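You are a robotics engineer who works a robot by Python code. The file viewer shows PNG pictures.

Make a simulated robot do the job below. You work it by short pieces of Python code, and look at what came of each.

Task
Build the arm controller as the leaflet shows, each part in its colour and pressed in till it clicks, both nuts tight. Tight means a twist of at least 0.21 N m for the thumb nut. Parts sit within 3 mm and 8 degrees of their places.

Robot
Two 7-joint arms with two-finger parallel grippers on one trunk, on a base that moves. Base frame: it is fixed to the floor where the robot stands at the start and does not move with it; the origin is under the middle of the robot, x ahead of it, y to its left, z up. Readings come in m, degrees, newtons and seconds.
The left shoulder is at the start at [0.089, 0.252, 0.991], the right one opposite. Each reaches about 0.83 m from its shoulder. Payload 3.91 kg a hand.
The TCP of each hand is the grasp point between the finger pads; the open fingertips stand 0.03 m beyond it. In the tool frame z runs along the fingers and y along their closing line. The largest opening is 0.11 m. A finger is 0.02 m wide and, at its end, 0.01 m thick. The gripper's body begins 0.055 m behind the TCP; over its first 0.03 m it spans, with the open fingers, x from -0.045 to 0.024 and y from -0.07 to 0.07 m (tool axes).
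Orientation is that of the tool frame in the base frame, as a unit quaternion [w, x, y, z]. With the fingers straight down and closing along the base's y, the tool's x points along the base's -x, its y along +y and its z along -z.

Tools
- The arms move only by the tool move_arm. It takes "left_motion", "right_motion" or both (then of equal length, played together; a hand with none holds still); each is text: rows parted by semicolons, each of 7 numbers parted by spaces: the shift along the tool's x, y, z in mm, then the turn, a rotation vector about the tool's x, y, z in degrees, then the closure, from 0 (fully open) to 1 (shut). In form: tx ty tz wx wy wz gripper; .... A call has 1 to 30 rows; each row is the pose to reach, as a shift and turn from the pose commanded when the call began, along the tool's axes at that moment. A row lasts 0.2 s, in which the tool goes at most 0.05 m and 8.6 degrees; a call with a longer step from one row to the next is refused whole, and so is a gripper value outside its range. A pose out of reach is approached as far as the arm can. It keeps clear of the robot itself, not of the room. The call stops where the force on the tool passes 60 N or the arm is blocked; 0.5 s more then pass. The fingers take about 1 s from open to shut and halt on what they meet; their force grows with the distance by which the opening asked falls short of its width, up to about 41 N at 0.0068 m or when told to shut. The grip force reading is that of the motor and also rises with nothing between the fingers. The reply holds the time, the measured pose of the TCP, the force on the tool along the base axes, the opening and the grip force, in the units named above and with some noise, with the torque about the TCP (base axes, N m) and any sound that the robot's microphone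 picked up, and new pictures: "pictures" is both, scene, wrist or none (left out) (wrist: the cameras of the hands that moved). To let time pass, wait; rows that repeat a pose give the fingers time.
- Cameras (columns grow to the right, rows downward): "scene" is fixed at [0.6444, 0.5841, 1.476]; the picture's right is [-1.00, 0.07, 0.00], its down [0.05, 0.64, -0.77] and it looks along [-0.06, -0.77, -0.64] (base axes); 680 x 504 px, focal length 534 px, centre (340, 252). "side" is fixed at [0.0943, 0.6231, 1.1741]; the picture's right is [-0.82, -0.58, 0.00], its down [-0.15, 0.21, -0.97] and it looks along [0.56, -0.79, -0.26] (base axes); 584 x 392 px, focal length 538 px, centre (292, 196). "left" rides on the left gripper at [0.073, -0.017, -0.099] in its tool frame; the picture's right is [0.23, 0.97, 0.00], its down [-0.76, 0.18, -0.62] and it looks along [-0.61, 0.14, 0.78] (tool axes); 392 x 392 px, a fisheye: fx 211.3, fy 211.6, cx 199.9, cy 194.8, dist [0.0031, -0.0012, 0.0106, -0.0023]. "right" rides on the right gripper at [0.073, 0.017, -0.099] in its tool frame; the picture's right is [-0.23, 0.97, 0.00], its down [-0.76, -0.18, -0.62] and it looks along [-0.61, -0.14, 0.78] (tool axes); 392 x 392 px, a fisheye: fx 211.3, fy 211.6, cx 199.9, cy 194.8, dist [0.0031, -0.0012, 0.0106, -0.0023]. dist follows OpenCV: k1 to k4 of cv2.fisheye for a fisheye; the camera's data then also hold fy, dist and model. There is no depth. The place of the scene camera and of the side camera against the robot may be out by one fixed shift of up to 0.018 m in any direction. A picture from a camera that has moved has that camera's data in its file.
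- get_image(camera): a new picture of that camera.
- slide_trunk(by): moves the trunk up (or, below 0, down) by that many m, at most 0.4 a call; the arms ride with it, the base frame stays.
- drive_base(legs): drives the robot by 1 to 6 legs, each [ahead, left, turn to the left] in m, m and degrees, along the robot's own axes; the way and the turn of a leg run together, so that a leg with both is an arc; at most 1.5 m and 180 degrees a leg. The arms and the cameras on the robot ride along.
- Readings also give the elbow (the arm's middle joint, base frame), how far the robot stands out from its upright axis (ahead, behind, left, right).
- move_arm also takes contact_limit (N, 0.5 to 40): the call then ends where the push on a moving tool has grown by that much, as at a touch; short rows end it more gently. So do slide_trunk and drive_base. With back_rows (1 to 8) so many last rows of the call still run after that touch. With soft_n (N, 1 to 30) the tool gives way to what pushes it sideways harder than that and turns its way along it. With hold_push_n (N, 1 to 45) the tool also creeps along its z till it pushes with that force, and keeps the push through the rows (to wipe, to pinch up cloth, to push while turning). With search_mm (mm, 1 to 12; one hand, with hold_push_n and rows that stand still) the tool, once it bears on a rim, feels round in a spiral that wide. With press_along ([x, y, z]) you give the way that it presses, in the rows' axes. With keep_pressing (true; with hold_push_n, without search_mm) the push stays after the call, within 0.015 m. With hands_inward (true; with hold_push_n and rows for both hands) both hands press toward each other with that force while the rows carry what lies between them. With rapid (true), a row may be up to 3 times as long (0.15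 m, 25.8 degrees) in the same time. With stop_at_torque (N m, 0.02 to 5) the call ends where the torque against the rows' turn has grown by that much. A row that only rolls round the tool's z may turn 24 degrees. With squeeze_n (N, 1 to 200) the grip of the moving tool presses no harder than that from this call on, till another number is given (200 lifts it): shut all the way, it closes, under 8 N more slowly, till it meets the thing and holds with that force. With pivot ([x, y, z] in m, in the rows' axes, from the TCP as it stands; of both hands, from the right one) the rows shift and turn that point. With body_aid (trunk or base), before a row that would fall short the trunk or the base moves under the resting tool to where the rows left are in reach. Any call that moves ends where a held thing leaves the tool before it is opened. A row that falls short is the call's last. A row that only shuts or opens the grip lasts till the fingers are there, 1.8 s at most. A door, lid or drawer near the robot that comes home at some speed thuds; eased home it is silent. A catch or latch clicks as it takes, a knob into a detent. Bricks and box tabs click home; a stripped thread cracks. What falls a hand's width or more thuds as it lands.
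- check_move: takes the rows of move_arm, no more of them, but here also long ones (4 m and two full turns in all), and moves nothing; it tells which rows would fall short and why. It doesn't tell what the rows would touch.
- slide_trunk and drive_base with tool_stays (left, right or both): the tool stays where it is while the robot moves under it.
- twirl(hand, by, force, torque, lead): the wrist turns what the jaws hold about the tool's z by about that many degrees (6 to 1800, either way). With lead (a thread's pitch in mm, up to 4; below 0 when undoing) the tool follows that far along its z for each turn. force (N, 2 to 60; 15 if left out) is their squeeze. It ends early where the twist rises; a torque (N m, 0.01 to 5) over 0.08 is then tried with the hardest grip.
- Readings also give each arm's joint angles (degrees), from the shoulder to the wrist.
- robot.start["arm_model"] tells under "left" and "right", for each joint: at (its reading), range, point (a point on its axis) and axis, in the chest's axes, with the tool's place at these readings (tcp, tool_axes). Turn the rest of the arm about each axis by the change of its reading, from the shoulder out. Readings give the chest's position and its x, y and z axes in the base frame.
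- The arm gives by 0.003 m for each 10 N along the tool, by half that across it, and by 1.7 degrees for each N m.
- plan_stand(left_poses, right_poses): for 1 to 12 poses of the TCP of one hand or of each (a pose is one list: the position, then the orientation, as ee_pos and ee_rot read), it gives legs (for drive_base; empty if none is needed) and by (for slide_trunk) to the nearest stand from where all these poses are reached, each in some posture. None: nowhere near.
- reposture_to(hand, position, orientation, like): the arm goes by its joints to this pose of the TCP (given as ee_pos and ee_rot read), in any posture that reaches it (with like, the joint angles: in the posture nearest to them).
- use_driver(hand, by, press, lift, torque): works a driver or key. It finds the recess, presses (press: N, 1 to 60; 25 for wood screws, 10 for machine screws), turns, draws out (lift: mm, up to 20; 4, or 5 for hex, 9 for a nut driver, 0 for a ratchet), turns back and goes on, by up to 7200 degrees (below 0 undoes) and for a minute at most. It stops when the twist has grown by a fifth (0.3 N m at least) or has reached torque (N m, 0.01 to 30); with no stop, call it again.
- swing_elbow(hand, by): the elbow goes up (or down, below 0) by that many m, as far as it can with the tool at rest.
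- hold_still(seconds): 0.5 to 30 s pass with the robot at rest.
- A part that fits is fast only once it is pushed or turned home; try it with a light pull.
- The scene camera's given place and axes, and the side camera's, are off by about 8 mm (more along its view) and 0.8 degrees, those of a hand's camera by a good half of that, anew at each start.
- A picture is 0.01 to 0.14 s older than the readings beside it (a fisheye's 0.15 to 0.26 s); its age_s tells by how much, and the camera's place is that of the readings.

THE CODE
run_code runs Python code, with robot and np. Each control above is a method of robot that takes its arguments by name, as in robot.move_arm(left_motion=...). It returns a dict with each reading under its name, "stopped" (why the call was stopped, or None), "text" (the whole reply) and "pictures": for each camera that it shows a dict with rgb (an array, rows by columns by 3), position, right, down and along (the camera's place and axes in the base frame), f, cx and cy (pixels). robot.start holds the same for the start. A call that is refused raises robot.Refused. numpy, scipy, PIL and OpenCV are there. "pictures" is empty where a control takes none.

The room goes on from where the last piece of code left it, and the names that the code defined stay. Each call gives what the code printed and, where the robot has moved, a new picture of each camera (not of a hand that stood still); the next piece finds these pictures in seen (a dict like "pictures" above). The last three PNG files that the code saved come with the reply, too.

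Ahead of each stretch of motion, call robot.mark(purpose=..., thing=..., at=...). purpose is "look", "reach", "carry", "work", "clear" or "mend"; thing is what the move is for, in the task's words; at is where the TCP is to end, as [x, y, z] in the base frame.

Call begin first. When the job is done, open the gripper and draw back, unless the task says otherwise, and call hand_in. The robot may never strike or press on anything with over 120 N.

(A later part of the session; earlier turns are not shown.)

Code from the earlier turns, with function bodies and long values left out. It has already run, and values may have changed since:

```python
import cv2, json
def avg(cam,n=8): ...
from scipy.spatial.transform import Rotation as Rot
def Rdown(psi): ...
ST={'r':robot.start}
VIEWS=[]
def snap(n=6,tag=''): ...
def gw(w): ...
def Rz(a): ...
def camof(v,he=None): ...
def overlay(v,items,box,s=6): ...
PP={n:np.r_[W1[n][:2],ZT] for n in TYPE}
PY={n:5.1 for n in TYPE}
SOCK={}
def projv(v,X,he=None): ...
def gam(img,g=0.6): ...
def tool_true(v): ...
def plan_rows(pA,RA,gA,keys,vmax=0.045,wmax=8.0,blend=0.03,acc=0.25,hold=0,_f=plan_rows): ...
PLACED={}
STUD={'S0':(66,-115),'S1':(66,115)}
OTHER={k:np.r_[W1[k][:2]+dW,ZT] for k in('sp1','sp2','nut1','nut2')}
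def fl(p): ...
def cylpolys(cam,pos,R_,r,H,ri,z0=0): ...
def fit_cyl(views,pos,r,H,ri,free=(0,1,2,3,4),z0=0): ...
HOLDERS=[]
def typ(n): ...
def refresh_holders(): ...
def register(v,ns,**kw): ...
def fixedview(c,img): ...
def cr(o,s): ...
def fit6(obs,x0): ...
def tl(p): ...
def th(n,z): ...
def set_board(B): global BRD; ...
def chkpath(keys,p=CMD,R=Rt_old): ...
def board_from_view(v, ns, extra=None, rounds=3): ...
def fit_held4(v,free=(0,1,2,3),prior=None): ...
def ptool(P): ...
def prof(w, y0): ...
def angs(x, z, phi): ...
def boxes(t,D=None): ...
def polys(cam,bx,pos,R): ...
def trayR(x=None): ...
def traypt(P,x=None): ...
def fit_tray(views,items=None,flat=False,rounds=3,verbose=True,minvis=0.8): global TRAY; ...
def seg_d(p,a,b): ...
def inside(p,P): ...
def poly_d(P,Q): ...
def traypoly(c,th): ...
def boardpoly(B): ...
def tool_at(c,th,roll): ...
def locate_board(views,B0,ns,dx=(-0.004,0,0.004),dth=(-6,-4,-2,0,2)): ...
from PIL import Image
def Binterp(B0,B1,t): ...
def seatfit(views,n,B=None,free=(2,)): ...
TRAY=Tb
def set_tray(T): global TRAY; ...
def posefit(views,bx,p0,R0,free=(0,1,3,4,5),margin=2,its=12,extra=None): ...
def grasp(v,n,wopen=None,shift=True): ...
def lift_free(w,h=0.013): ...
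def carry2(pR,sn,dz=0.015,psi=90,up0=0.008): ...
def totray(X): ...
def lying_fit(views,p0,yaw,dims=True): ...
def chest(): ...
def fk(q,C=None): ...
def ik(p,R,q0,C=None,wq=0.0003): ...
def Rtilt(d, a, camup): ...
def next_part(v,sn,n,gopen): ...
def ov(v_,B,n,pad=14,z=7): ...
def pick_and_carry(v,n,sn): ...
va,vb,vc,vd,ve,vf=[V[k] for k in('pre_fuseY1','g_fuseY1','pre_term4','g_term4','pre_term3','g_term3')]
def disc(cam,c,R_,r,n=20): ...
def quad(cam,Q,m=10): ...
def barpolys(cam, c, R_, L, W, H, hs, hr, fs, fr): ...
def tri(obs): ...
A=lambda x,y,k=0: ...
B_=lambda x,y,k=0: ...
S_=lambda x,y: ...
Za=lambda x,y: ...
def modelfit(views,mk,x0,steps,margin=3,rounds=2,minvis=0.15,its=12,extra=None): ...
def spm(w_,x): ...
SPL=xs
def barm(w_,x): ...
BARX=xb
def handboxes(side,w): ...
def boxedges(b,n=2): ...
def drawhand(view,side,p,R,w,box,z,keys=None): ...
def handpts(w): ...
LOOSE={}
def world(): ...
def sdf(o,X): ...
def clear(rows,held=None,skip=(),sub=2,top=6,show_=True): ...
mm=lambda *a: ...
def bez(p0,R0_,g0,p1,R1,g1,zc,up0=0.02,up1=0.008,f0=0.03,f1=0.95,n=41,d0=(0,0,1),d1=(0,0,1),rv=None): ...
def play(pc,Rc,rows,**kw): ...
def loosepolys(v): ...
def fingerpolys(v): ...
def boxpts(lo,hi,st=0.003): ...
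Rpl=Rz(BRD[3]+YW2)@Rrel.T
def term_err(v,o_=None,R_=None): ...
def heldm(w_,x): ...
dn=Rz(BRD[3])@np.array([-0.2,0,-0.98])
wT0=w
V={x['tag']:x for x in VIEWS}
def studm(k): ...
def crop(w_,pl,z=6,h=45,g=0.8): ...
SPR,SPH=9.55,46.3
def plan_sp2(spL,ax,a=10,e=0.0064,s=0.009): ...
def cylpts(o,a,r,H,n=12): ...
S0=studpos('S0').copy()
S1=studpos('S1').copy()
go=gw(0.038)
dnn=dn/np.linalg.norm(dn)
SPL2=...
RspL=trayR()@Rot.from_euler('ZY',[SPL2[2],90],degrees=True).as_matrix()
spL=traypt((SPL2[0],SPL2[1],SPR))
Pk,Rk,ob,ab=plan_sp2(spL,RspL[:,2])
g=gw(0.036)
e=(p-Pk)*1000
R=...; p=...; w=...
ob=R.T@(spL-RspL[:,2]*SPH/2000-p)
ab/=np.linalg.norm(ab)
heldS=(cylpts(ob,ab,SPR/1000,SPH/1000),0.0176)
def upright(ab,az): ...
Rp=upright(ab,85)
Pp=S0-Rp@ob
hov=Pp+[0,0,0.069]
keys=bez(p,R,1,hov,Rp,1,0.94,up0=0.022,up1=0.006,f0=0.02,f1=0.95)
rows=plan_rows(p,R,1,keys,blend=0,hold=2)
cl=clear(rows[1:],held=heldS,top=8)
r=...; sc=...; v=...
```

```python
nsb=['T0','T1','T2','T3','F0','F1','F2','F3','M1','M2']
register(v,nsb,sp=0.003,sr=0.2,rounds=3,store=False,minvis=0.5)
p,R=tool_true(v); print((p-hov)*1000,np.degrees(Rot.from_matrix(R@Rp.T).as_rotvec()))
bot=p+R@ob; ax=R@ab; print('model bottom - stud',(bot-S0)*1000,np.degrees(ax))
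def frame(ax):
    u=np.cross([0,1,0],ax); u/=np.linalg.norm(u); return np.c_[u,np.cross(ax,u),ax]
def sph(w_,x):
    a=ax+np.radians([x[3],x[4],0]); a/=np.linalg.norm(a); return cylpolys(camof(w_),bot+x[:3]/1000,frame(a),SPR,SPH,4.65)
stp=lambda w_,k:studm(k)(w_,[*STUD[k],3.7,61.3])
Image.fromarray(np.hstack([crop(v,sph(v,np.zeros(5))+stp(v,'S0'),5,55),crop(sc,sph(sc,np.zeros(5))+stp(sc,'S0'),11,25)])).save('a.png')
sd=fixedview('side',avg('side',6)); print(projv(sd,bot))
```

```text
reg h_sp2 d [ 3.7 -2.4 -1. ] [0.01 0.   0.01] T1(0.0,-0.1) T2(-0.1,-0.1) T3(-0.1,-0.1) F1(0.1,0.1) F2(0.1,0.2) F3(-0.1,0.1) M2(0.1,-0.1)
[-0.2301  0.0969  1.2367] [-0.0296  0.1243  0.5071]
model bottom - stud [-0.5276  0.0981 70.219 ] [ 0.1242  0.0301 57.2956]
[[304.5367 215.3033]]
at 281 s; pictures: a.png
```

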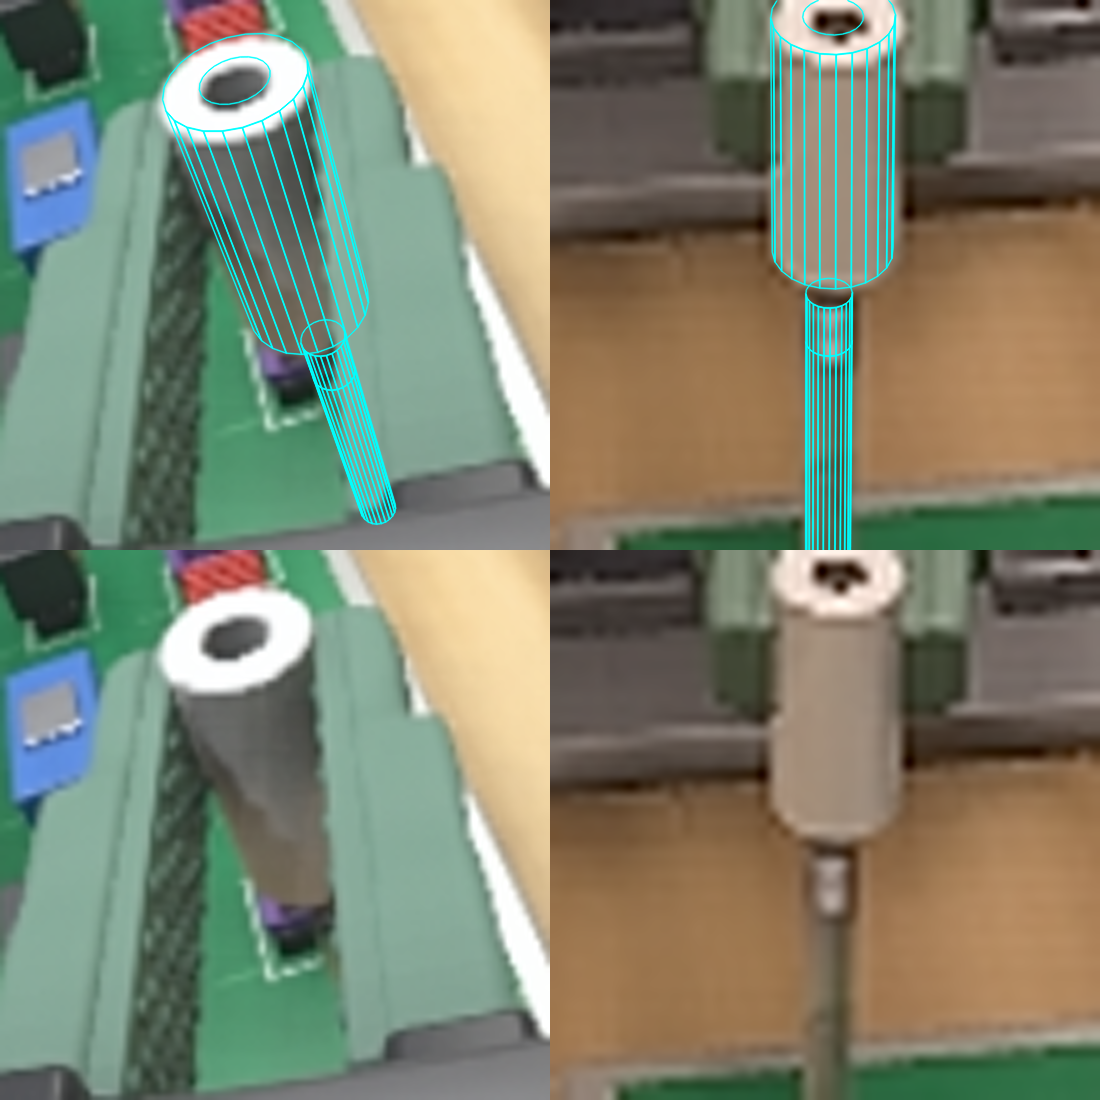

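```python
def sph2(w_,x):
    a=ax+np.radians([0,x[3],0]); a/=np.linalg.norm(a); return cylpolys(camof(w_),bot+x[:3]/1000,frame(a),x[4],x[5],4.65)
xf=modelfit([v,sc],sph2,[0,0,0,0,SPR,SPH],[0.2,0.2,0.2,0.3,0.1,0.2],margin=2)
corr=np.array([0,np.clip(xf[1],-0.6,0.6),0])/1000
Pp=S0-Rp@ob-corr*0.7
rows=[(Pp+[0,0,z],Rp,1) for z in(0.066,0.0635,0.060,0.056,0.051,0.046)]
robot.mark(purpose='carry',thing='white spacer onto the right stud',at=fl(Pp))
r=play(p,R,rows,contact_limit=5)
w=snap(4,'i_sp2'); register(w,nsb,sp=0.003,sr=0.2,rounds=2,store=False,minvis=0.5,init=v['dpose']); p,R=tool_true(w); print((p+R@ob-S0)*1000,np.degrees(R@ab))
```

```text
fit [-0.36  0.63 -0.19 -0.36 10.13 45.03] rms 7.5 ['h_sp2', 'scene_now']
6 rows: every row is in reach
t 282.3 stop None p [ 0.6035 -0.1695  0.9009] yaw -95.13 tilt [ 5.03 56.27] F [1.2, 2.4, 1.0] M [0.1, 0.0, -0.03] w 0.0174 gf 40.6
   q [80.4, 67.1, -66.8, 105.7, 158.0, -43.3, 86.0] elb [0.3399, -0.5312, 0.9944] chest [0.1612, 0.0033, 1.0953]
   >> right joints allow a turn about the tool's z of: [90.0, -290.0]
   >> stops so far: 1
reg i_sp2 d [ 3.7 -3.4  0.7] [-0.02  0.08 -0.07] T0(-0.2,-0.3) T1(-0.1,-0.0) T2(-0.1,-0.0) T3(-0.1,-0.1) F0(0.1,0.2) F1(0.1,0.1) F2(0.4,0.2) F3(0.1,0.2) M1(0.1,0.0) M2(-0.2,-0.3)
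[ 0.1015 -0.6419 47.4874] [ 0.0699 -0.193  57.2954]
at 282 s; pictures: scene, right, side
```

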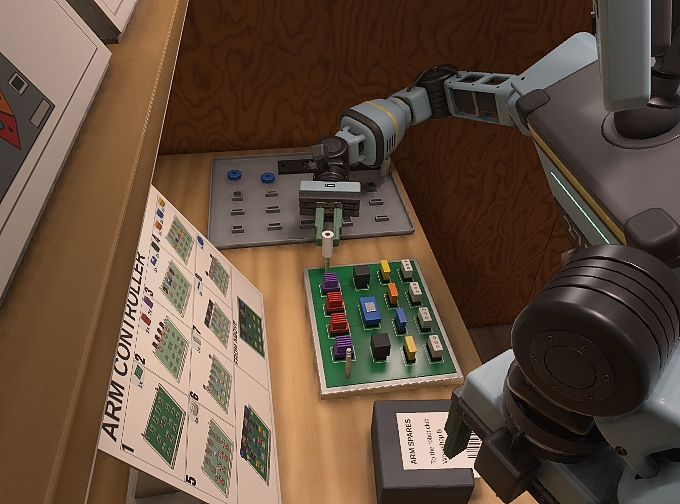

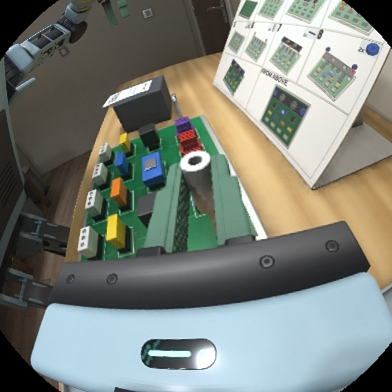

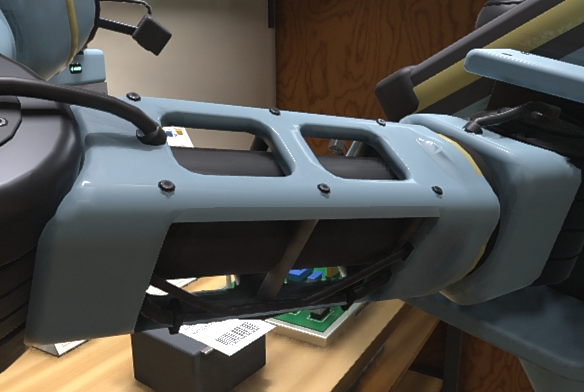

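```python
def armclear(q,name=None):
    _,_,pts=fk(q); s=np.linspace(0,1,30)[:,None]; X=pts[3]+(pts[5]-pts[3])*s; O=world()
    L=sorted((sdf(o,X).min(),k) for k,o in O.items()); return [(k,round(d*1000)) for d,k in L[:3]],pts[3].round(3),pts[5].round(3)
q0=np.array(ST['r']['right_joint angles']); print(armclear(q0))
for dz in(0.025,0.012,0.002):
    for q1 in(0,-10,-20):
        q=ik(Pp+[0,0,dz],Rp,q0+[q1,0,-q1,0,q1/2,0,0])[0]; print(dz,q,armclear(q))
sc=fixedview('scene',avg('scene',4)); _,_,pts=fk(q0)
def ring(c,a,r): 
    F=frame(a); t=np.linspace(0,2*np.pi,24); return c+r*(np.cos(t)[:,None]*F[:,0]+np.sin(t)[:,None]*F[:,1])
a=pts[5]-pts[3]; a/=np.linalg.norm(a)
Image.fromarray(overlay(dict(sc,rgb=gam(sc['f32'],0.6)),[[(0,projv(sc,ring(pts[3]+(pts[5]-pts[3])*s,a,0.05))) for s in(0,0.3,0.5,0.7,1)]],(280,50,500,260),5)).save('a.png')
```

```text
([('H_fuseY1', 122), ('sp1', 123), ('H_red1', 125)], array([ 0.342, -0.533,  0.994]), array([ 0.588, -0.357,  0.932]))
0.025 [ 79.  66. -67. 104. 158. -44.  83.] ([('H_fuseY1', 107), ('H_red1', 111), ('H_pur1', 112)], array([ 0.344, -0.53 ,  0.987]), array([ 0.589, -0.357,  0.917]))
0.025 [ 72.  64. -58. 104. 152. -45.  88.] ([('sp1', 105), ('H_fuseY1', 106), ('H_red1', 108)], array([ 0.339, -0.526,  0.969]), array([ 0.589, -0.354,  0.915]))
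0.025 [ 66.  62. -50. 104. 147. -47.  92.] ([('sp1', 97), ('H_fuseY1', 105), ('H_red1', 107)], array([ 0.333, -0.521,  0.952]), array([ 0.589, -0.353,  0.914]))
0.012 [ 77.  65. -67. 102. 158. -44.  82.] ([('H_fuseY1', 89), ('H_red1', 94), ('H_pur1', 95)], array([ 0.344, -0.527,  0.979]), array([ 0.59 , -0.359,  0.899]))
0.012 [ 71.  63. -58. 102. 152. -45.  86.] ([('H_fuseY1', 94), ('sp1', 97), ('H_red1', 97)], array([ 0.34 , -0.523,  0.963]), array([ 0.592, -0.356,  0.903]))
0.012 [ 65.  61. -50. 102. 147. -47.  91.] ([('sp1', 89), ('H_fuseY1', 92), ('H_red1', 95)], array([ 0.333, -0.518,  0.946]), array([ 0.592, -0.355,  0.901]))
0.002 [ 76.  64. -67. 101. 158. -44.  80.] ([('H_fuseY1', 79), ('H_red1', 84), ('H_pur1', 86)], array([ 0.345, -0.524,  0.973]), array([ 0.59 , -0.357,  0.889]))
0.002 [ 70.  63. -58. 101. 152. -46.  85.] ([('H_fuseY1', 85), ('H_pur1', 90), ('H_red1', 90)], array([ 0.338, -0.523,  0.961]), array([ 0.592, -0.36 ,  0.894]))
0.002 [ 64.  61. -50. 101. 147. -48.  89.] ([('H_fuseY1', 82), ('sp1', 84), ('H_red1', 88)], array([ 0.331, -0.518,  0.944]), array([ 0.591, -0.36 ,  0.892]))
at 282 s; pictures: a.png
```

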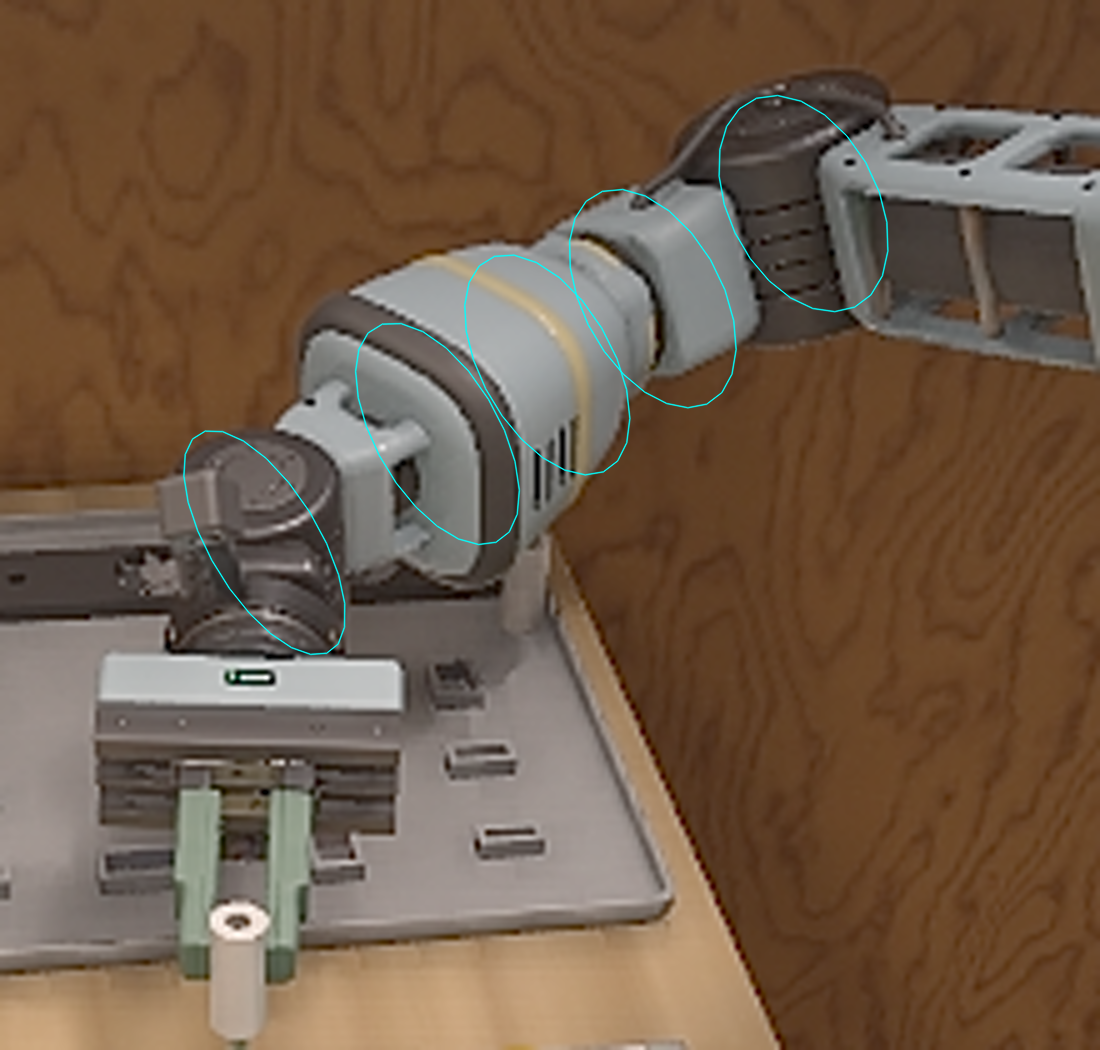

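```python
p,R=tool_true(w); Pq=Pp+[0.0002,0.0004,0]
rows=[(Pq+[0,0,z],Rp,1) for z in(0.041,0.036,0.031,0.026,0.021,0.016,0.011,0.007)]
r=play(p+[0,-0.0004,-0.001],R,rows,contact_limit=6)
w=snap(4,'j_sp2'); register(w,nsb,sp=0.003,sr=0.2,rounds=2,store=False,minvis=0.5,init=w.get('dpose',v['dpose'])); p,R=tool_true(w); print((p+R@ob-S0)*1000,np.degrees(R@ab)); print(armclear(r['right_joint angles']))
```

```text
8 rows: every row is in reach
t 284.3 stop None p [ 0.6037 -0.1685  0.8615] yaw -95.39 tilt [ 5.34 56.19] F [-0.2, 0.1, 0.5] M [-0.01, 0.0, 0.0] w 0.0174 gf 40.6
   q [64.6, 61.6, -51.1, 102.2, 147.6, -46.6, 88.8] elb [0.3296, -0.5172, 0.947] chest [0.1612, 0.003, 1.0948]
   >> right joints allow a turn about the tool's z of: [90.0, -280.0]
   >> stops so far: 1
reg j_sp2 d [ 2.5 -3.1  1.8] [ 0.09  0.17 -0.05] T0(-0.1,-0.2) T1(-0.1,-0.1) T2(-0.1,-0.2) T3(-0.1,-0.2) F0(0.2,0.1) F1(-0.1,0.2) F2(0.1,0.3) F3(0.2,0.3) M1(0.2,0.0) M2(-0.1,-0.4)
[ 0.6532 -0.4056  8.9635] [-0.0581 -0.0028 57.2958]
([('H_fuseY1', 83), ('sp1', 86), ('H_red1', 87)], array([ 0.33 , -0.52 ,  0.946]), array([ 0.587, -0.357,  0.893]))
at 284 s; pictures: scene, right, side
```

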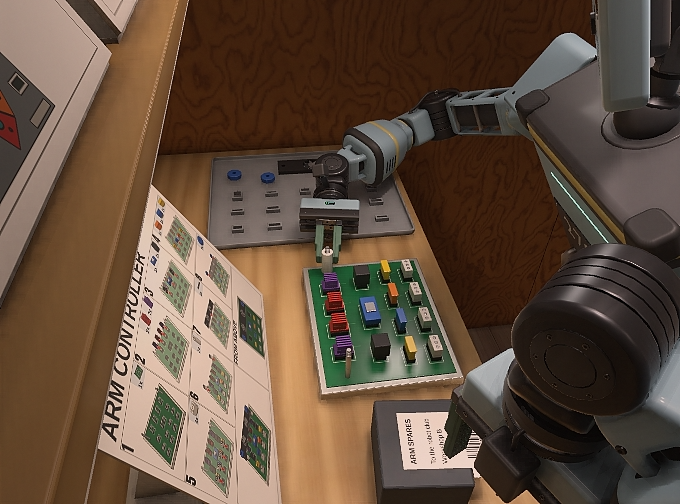

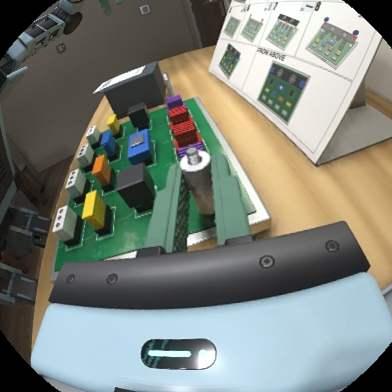

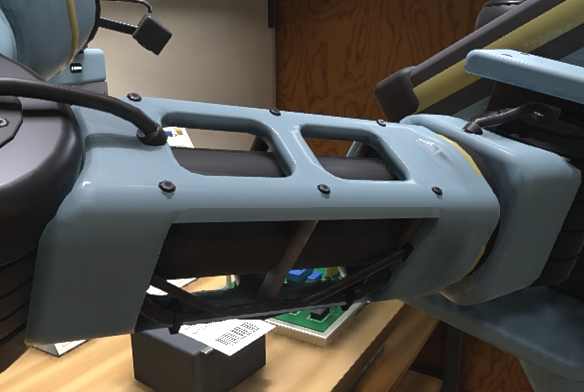

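```python
SPR,SPH=10.0,45.0
LOOSE['spA']=('c',S0+[0,0,SPH/2000],np.eye(3),mm(SPR,SPH/2))
p,R=tool_true(w); go=gw(0.034); Rk=Rdown(-30); Pk=OTHER['sp1']+[0,0,0.0585]; hov=Pk+[0,0,0.028]
d0=np.array([0,0,1.])*0.85-R[:,2]*0.5; d0/=np.linalg.norm(d0)
keys=bez(p,R,go,hov,Rk,gw(0.038),0.955,up0=0.03,up1=0.012,f0=0.02,f1=0.9,d0=d0)
rows=[(p,R,go)]*2+plan_rows(p,R,go,keys,blend=0,hold=2)
cl=clear(rows[2:],top=8)
q=np.array(ST['r']['right_joint angles'])
for a in rows[2::3]:
    q=ik(a[0],a[1],q)[0]; print(q,armclear(q)[0][0])
if cl>0.004:
    robot.mark(purpose='reach',thing='white spacer',at=fl(Pk))
    r=play(p,R,rows)
    v=snap(6,'pre_sp1')
    register(v,HOLDERS,sp=0.003,sr=0.2,rounds=3,store=False); p,R=tool_true(v); print((p-hov)*1000,np.degrees(Rot.from_matrix(R@Rk.T).as_rotvec()))
    Image.fromarray(overlay(dict(v,rgb=gam(v['f32'],0.8)),[polys(camof(v),boxes(typ(k)),PP[k],Rz(PY[k])) for k in HOLDERS]+[cylpolys(camof(v),OTHER['sp1'],np.eye(3),SPR,SPH,4.65),barm(v,BARX)],(0,0,392,280),3.5)).save('a.png')
```

```text
clear: tip--spA 6.6@0 | tip+-spA 7.4@0 | tip--sp1 12.8@17 | tip+-sp1 12.8@17 | tip--S0 13.4@0 | tip+-S0 14.2@0 | fin--spA 15.6@0 | fin+-spA 16.2@0
[ 66.  63. -51. 103. 148. -47.  90.] ('sp1', 94)
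[ 73.  71. -50. 106. 143. -57.  95.] ('sp1', 144)
[ 79.  78. -48. 107. 133. -75.  92.] ('wall', 140)
[ 82.  85. -46. 110. 122. -88.  82.] ('wall', 132)
[ 82.  96. -47. 117. 110. -91.  67.] ('wall', 129)
[ 81. 108. -55. 123.  98. -81.  52.] ('wall', 139)
[ 80. 109. -60. 122.  96. -76.  50.] ('wall', 140)
22 rows: every row is in reach
t 289.1 stop None p [ 0.4542 -0.5013  0.8846] yaw -30.02 tilt [0.14 0.08] F [0.0, 0.6, 0.5] M [-0.02, 0.03, 0.0] w 0.0374 gf 0.0
   q [75.4, 110.4, -57.7, 122.2, 96.7, -72.8, 49.0] elb [0.1642, -0.57, 1.1606] chest [0.1605, 0.0051, 1.094]
   >> right joints allow a turn about the tool's z of: [120.0, -220.0]
   >> stops so far: 1
reg pre_sp1 d [1.2 2.5 1.9] [-0.05  0.04 -0.23] H_fuseB(-0.1,-0.1) H_fuseY1(-0.1,-0.3) H_fuseY2(-0.0,-0.0) H_term2(0.1,0.0) H_term3(-0.3,0.1) H_term4(-0.3,0.3) H_rel2(0.1,-0.0) H_red1(0.1,0.0) H_pur1(0.1,0.0) H_pur2(0.3,-0.1)
[-0.6766 -0.2146 -3.2034] [-0.0377 -0.1562 -0.113 ]
at 289 s; pictures: scene, right, side, a.png
```

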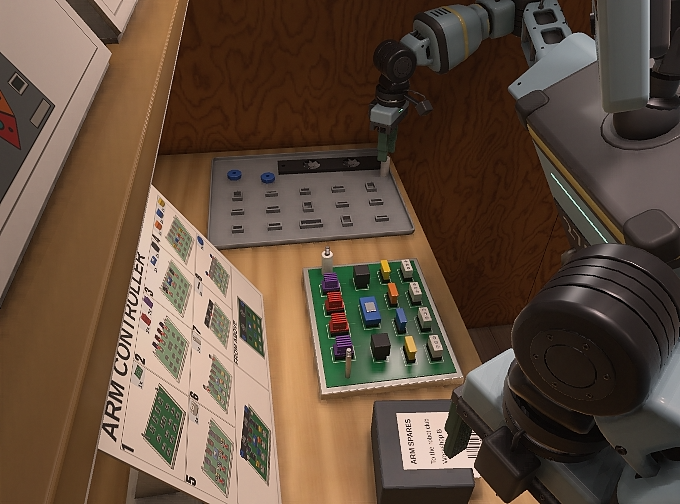

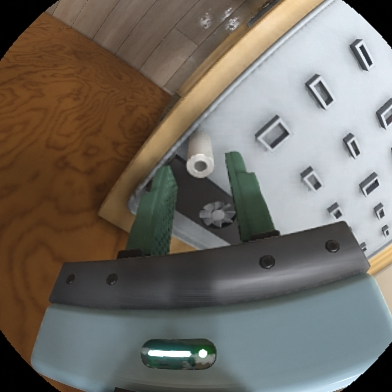

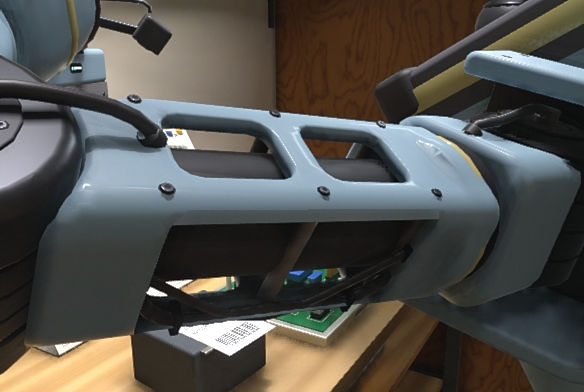

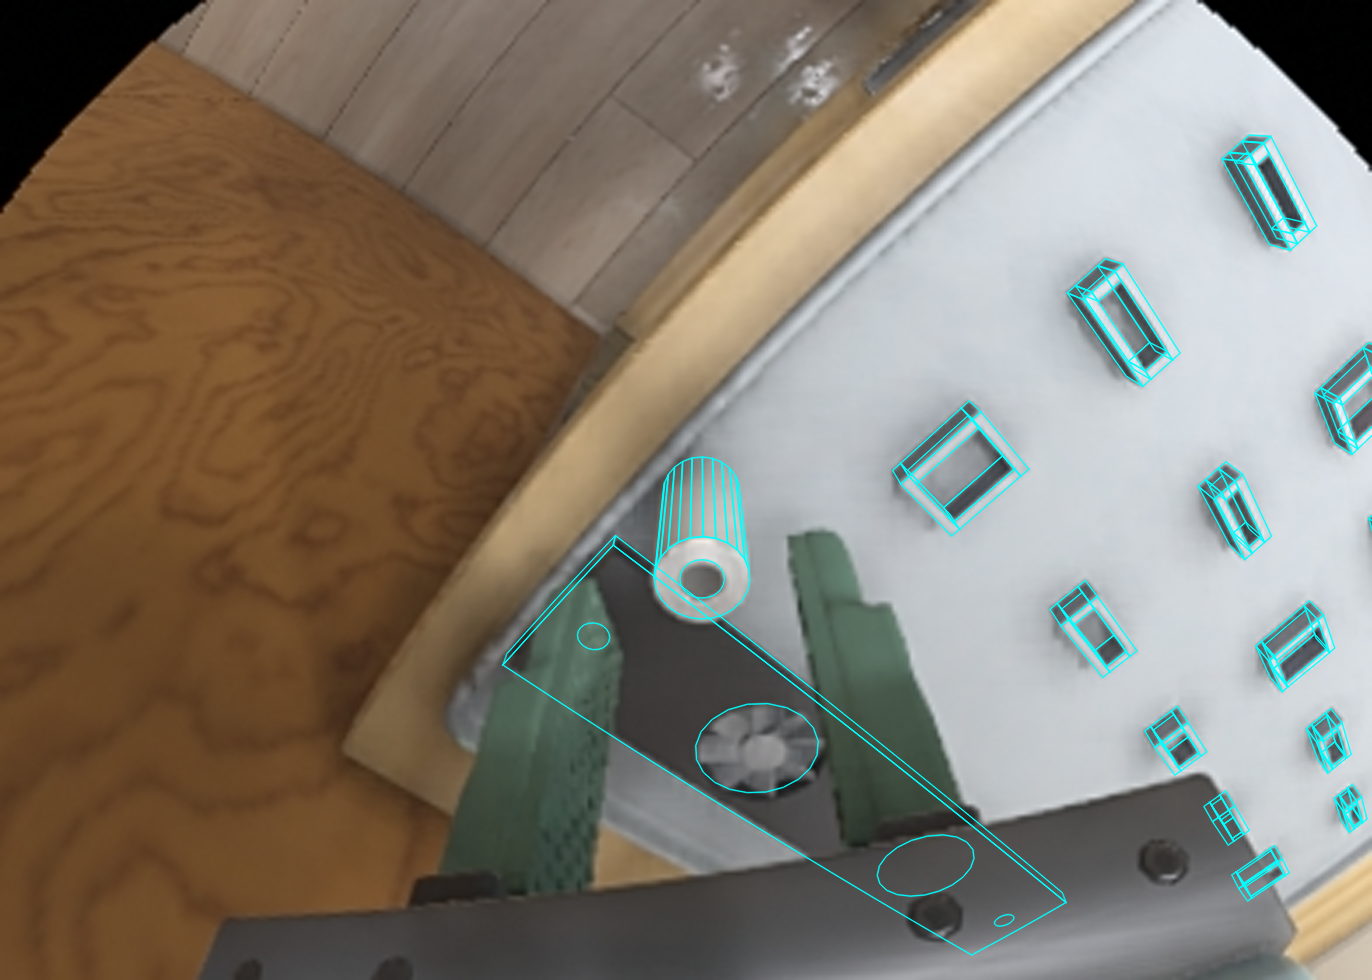

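```python
sp1,_=fit_cyl([v,V['pre_term4'],V['pre_term2']],OTHER['sp1'],10,45,4.65,free=(0,1)); OTHER['sp1']=sp1
Pk=sp1+[0,0,0.0585]; p,R=tool_true(v); g=gw(0.038)
rows=plan_rows(p,R,g,[(np.r_[Pk[:2],p[2]-0.008],Rk,g),(Pk,Rk,g)],vmax=0.022,blend=0.004,hold=1)+[(Pk,Rk,1)]
r=play(p,R,rows)
w=snap(6,'g_sp1'); register(w,HOLDERS,sp=0.003,sr=0.2,rounds=2,store=False,init=v['dpose']); p,R=tool_true(w); print((p-Pk)*1000,np.degrees(Rot.from_matrix(R@Rk.T).as_rotvec()))
ob=R.T@(sp1-p); ab=R.T@[0,0,1.]; print(ob*1000,ab)
Image.fromarray(crop(w,cylpolys(camof(w),sp1,np.eye(3),SPR,SPH,4.65),7,40)).save('a.png')
```

```text
['pre_sp1', 'pre_term4', 'pre_term2'] [-0.42 -0.07 10.   45.    4.65] rms 8.0
6 rows: every row is in reach
t 290.6 stop None p [ 0.4536 -0.4988  0.8598] yaw -30.02 tilt [0.14 0.08] F [-0.3, 0.0, -1.0] M [0.02, -0.02, 0.02] w 0.0185 gf 40.5
   q [73.6, 109.0, -60.2, 122.1, 93.9, -69.3, 50.2] elb [0.1722, -0.5734, 1.1582] chest [0.1606, 0.005, 1.094]
   >> right joints allow a turn about the tool's z of: [120.0, -220.0]
   >> stops so far: 1
reg g_sp1 d [ 1.7  1.3 -0.2] [-0.17  0.04 -0.16] H_fuseB(-0.1,-0.0) H_fuseY1(-0.0,-0.3) H_term2(0.1,0.0) H_term3(-0.2,0.1) H_term4(-0.3,0.3) H_pur1(0.1,-0.0) H_pur2(0.3,0.0)
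[-0.6738  1.3111 -0.7213] [-0.0298 -0.1425 -0.1609]
[-1.1019 -0.8411 57.7809] [-0.0024  0.0008 -1.    ]
at 291 s; pictures: scene, right, side, a.png
```

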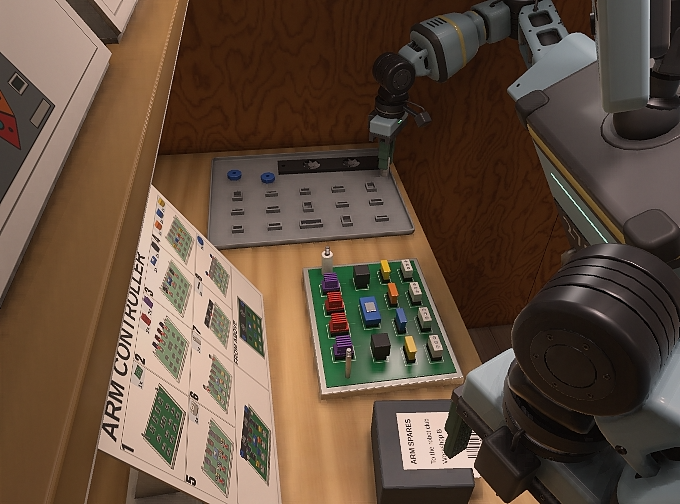

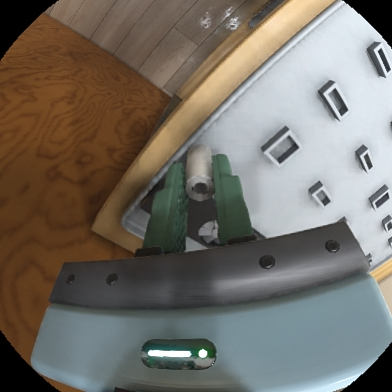

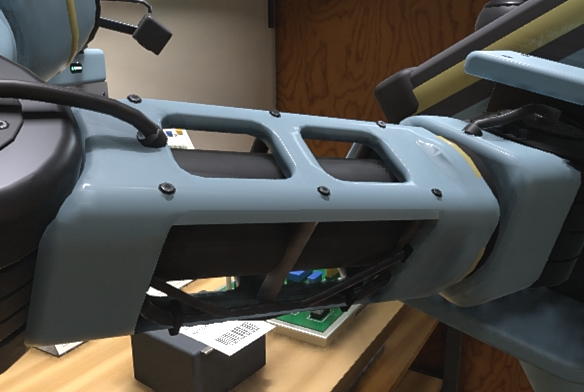

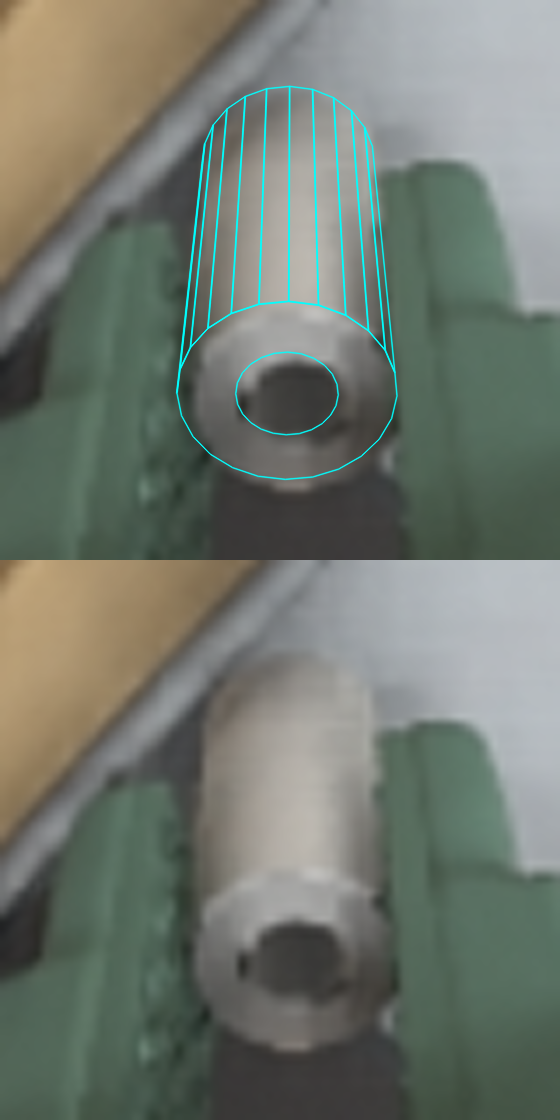

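```python
ob[1]=0.00025; ob[0]-=0.0005; ab=np.array([0,0,-1.]); LOOSE.pop('sp1')
heldS=(cylpts(ob,ab,SPR/1000,SPH/1000),0.0185)
Rp=Rdown(50); Pp=S1-Rp@ob; hov=Pp+[0,0,0.069]
keys=bez(p,R,1,hov,Rp,1,0.985,up0=0.02,up1=0.006,f0=0.02,f1=0.95)
rows=plan_rows(p,R,1,keys,blend=0,hold=2); cl=clear(rows[1:],held=heldS,top=8)
if cl>0.004:
    robot.mark(purpose='carry',thing='white spacer',at=fl(Pp))
    r=play(p,R,rows)
    v=snap(6,'h_sp1'); sc=fixedview('scene',avg('scene',10))
    nsb=list(PLACED); register(v,nsb,sp=0.003,sr=0.2,rounds=3,store=False,minvis=0.7)
    p,R=tool_true(v); bot=p+R@ob; ax=R@ab; print('model bottom - stud',(bot-S1)*1000,np.degrees(ax))
    xf=modelfit([v,sc],sph,np.zeros(5),[0.2,0.2,0.2,0.3,0.3],margin=2)
    Image.fromarray(np.hstack([crop(v,sph(v,xf)+stp(v,'S1'),5,55),crop(sc,sph(sc,xf)+stp(sc,'S1'),7,39)[:1100]]) if False else crop(v,sph(v,xf)+stp(v,'S1'),5,55)).save('a.png')
    Image.fromarray(crop(sc,sph(sc,xf)+stp(sc,'S1'),7,39)).save('b.png')
```

```text
clear: held-S1 9.8@16 | held-rim1 22.3@0 | held-bar 30.3@0 | tip+-S1 33.8@16 | tip--S1 33.9@16
20 rows: every row is in reach
t 294.7 stop None p [0.5833 0.0828 0.9464] yaw 50.31 tilt [-0.31 -0.15] F [-0.1, 0.6, -0.1] M [0.0, 0.0, 0.0] w 0.0185 gf 41.5
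   q [122.0, 4.1, -83.3, 85.0, 91.0, -97.1, 34.7] elb [0.5317, -0.2189, 1.097] chest [0.16, 0.0035, 1.0986]
   >> right joints allow a turn about the tool's z of: [140.0, -200.0]
   >> stops so far: 1
reg h_sp1 d [-0.8  0.6  1.4] [0.06 0.01 0.07] D2(-0.1,-0.0) D3(0.1,0.2) D1(0.1,-0.1) D0(0.0,-0.1) M1(-0.1,0.1) M2(0.1,0.0) F3(0.0,0.0) F2(0.1,0.0) T3(-0.2,-0.2)
model bottom - stud [-2.0238  0.68   70.4186] [ 0.2252  0.1106 57.2952]
fit [ 0.51  0.45  0.75  0.08 -0.24] rms 8.4 ['h_sp1', 'scene_now']
at 295 s; pictures: scene, right, side, a.png, b.png
```

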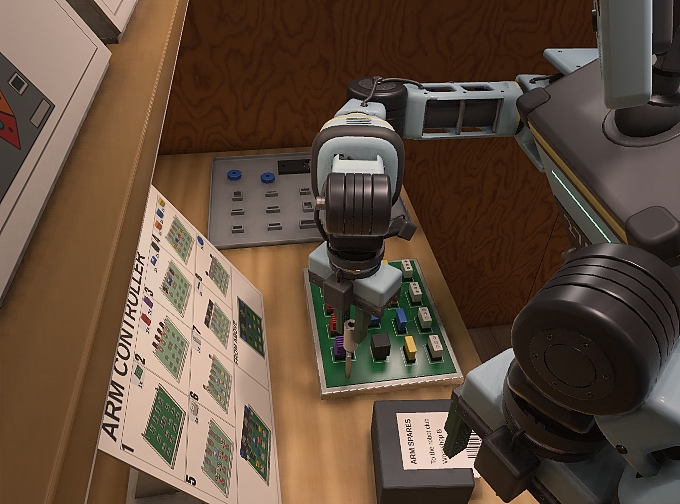

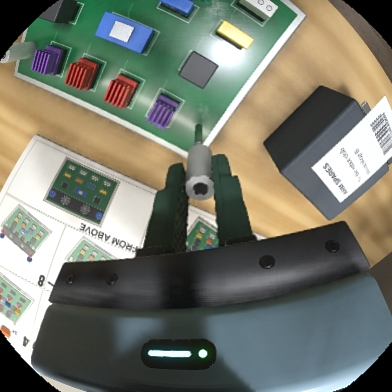

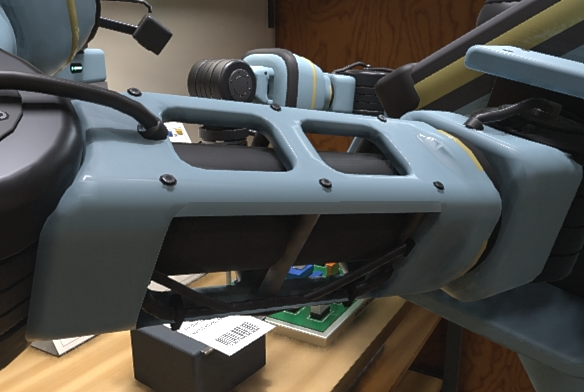

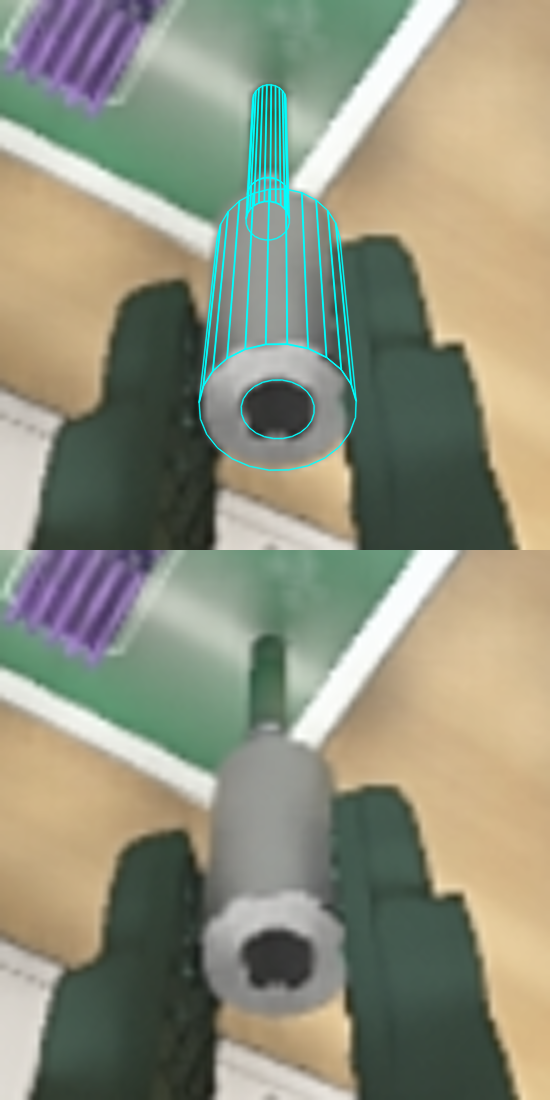

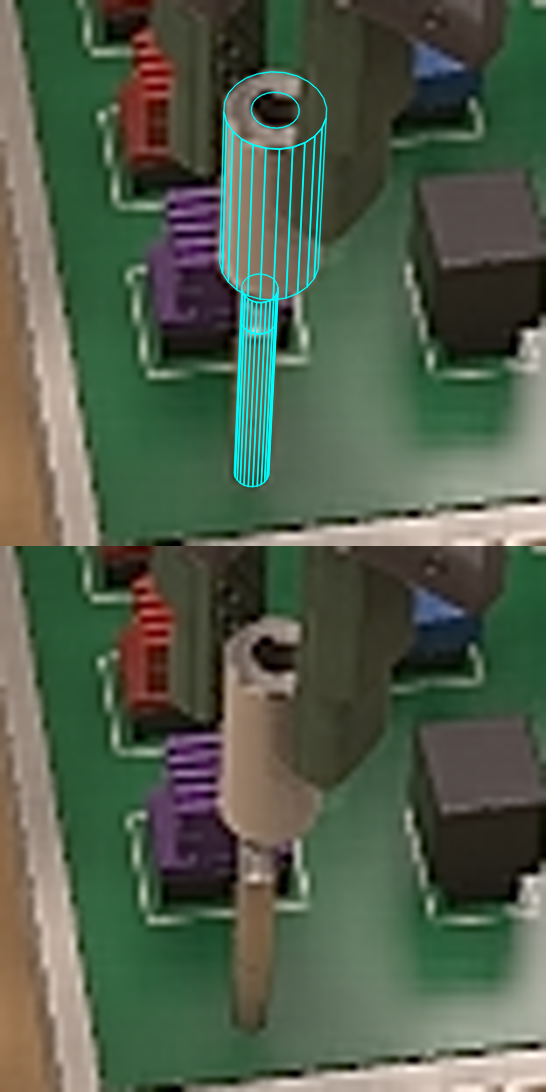

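```python
Pp=S1-Rp@ob-np.array([0.0003,0.0003,0]); p,R=tool_true(v)
rows=[(Pp+[0,0,z],Rp,1) for z in(0.067,0.064,0.060,0.056,0.051,0.046,0.041,0.036,0.031,0.026,0.021,0.016,0.011,0.006,0.002,0.0005)]
robot.mark(purpose='carry',thing='white spacer onto the left stud',at=fl(Pp))
r=play(p,R,rows,contact_limit=6)
w=snap(5,'i_sp1'); register(w,nsb,sp=0.003,sr=0.2,rounds=2,store=False,minvis=0.7,init=v['dpose']); p,R=tool_true(w); print((p+R@ob-S1)*1000,np.degrees(R@ab))
```

```text
16 rows: every row is in reach
t 298.4 stop None p [0.5866 0.0818 0.8748] yaw 49.95 tilt [0.16 0.2 ] F [0.7, 0.5, 1.1] M [-0.01, 0.01, -0.04] w 0.0185 gf 40.9
   q [117.4, 5.0, -88.4, 86.0, 86.3, -90.9, 35.0] elb [0.5285, -0.2223, 1.0621] chest [0.1614, 0.0032, 1.0928]
   >> right joints allow a turn about the tool's z of: [140.0, -200.0]
   >> stops so far: 1
reg i_sp1 d [-0.5  2.3  0.7] [0.04 0.21 0.08] D2(0.1,-0.2) D3(0.2,-0.0) D1(0.0,-0.2) M1(-0.3,0.1) M2(-0.1,0.9) F3(0.0,-0.3)
[ 0.463  -0.173   0.0141] [ 0.0602 -0.2714 57.2951]
at 298 s; pictures: scene, right, side
```

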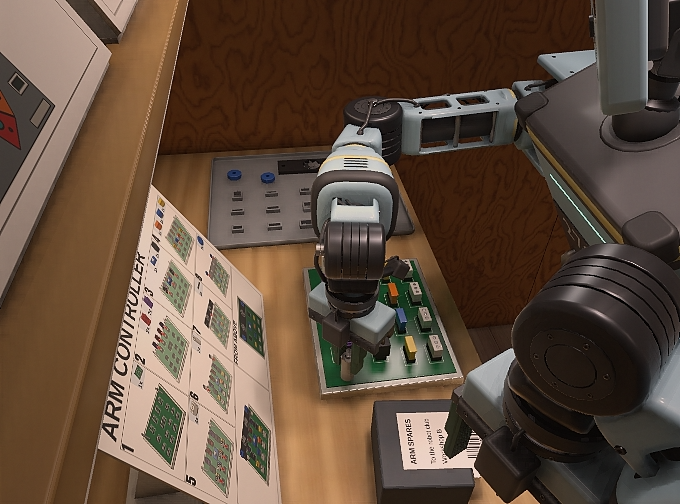

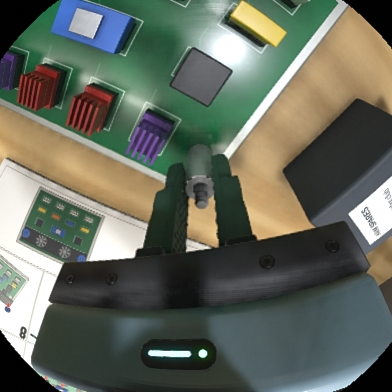

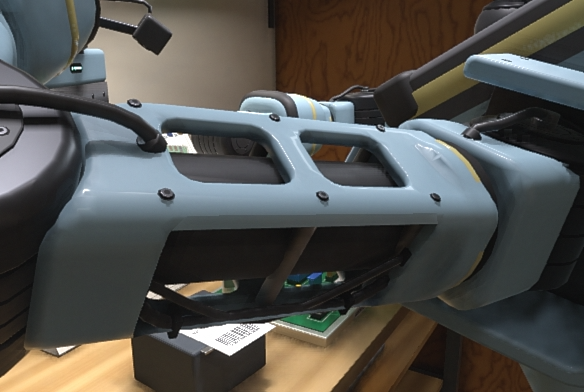

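```python
wS1=w; V={x['tag']:x for x in VIEWS}
LOOSE['spB']=('c',S1+[0,0,SPH/2000],np.eye(3),mm(SPR,SPH/2))
def barm(w_,x): return barpolys(camof(w_),traypt((x[0],x[1],0)),Rz(TRAY[3]+x[2]),x[3],x[4],x[5],230,x[6],x[7],x[8])
def spmask(w_):
    m=np.zeros((392,392),np.uint8); c=camof(w_); pls=[]
    if w_['tag'] not in('pre_sp1','g_sp1'): pls+=cylpolys(c,spL-RspL[:,2]*SPH/2000,RspL,SPR,SPH,4.65)
    pls+=cylpolys(c,sp1,np.eye(3),SPR,SPH,4.65)
    for k,q in pls: cv2.fillConvexPoly(m,np.round(q-0.5).astype(np.int32),1)
    return cv2.dilate(m,np.ones((5,5),np.uint8))>0
vs=[V[k] for k in('pre_fuseY1','g_fuseY1','pre_term4','g_term4','pre_term3','g_term3','pre_term1','pre_sp2','a_sp2','pre_sp1')]
xb=modelfit(vs,barm,[76,-225.5,-1.0,256,50,8,4.5,97,21],[0.3,0.3,0.1,0.4,0.3,0.3,0.2,0.3,0.2],extra=spmask,rounds=3,margin=2)
BARX=xb
Image.fromarray(np.hstack([overlay(dict(w_,rgb=gam(w_['f32'],0.5)),[barm(w_,xb)],b,4) for w_,b in[(vc,(0,10,175,270)),(ve,(0,10,175,270))]])).save('a.png')
Image.fromarray(overlay(dict(V['pre_sp2'],rgb=gam(V['pre_sp2']['f32'],0.5)),[barm(V['pre_sp2'],xb)],(100,150,370,250),5)).save('b.png')
Image.fromarray(overlay(dict(V['pre_sp1'],rgb=gam(V['pre_sp1']['f32'],0.5)),[barm(V['pre_sp1'],xb)],(130,140,270,260),8)).save('c.png')
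```

```text
fit [  73.47 -226.76   -1.27  260.78   53.44    5.76    4.68   96.36   16.15] rms 6.7 ['pre_fuseY1', 'g_fuseY1', 'pre_term4', 'g_term4', 'pre_term3', 'pre_term1', 'pre_sp2', 'pre_sp1']
at 298 s; pictures: a.png, b.png, c.png
```

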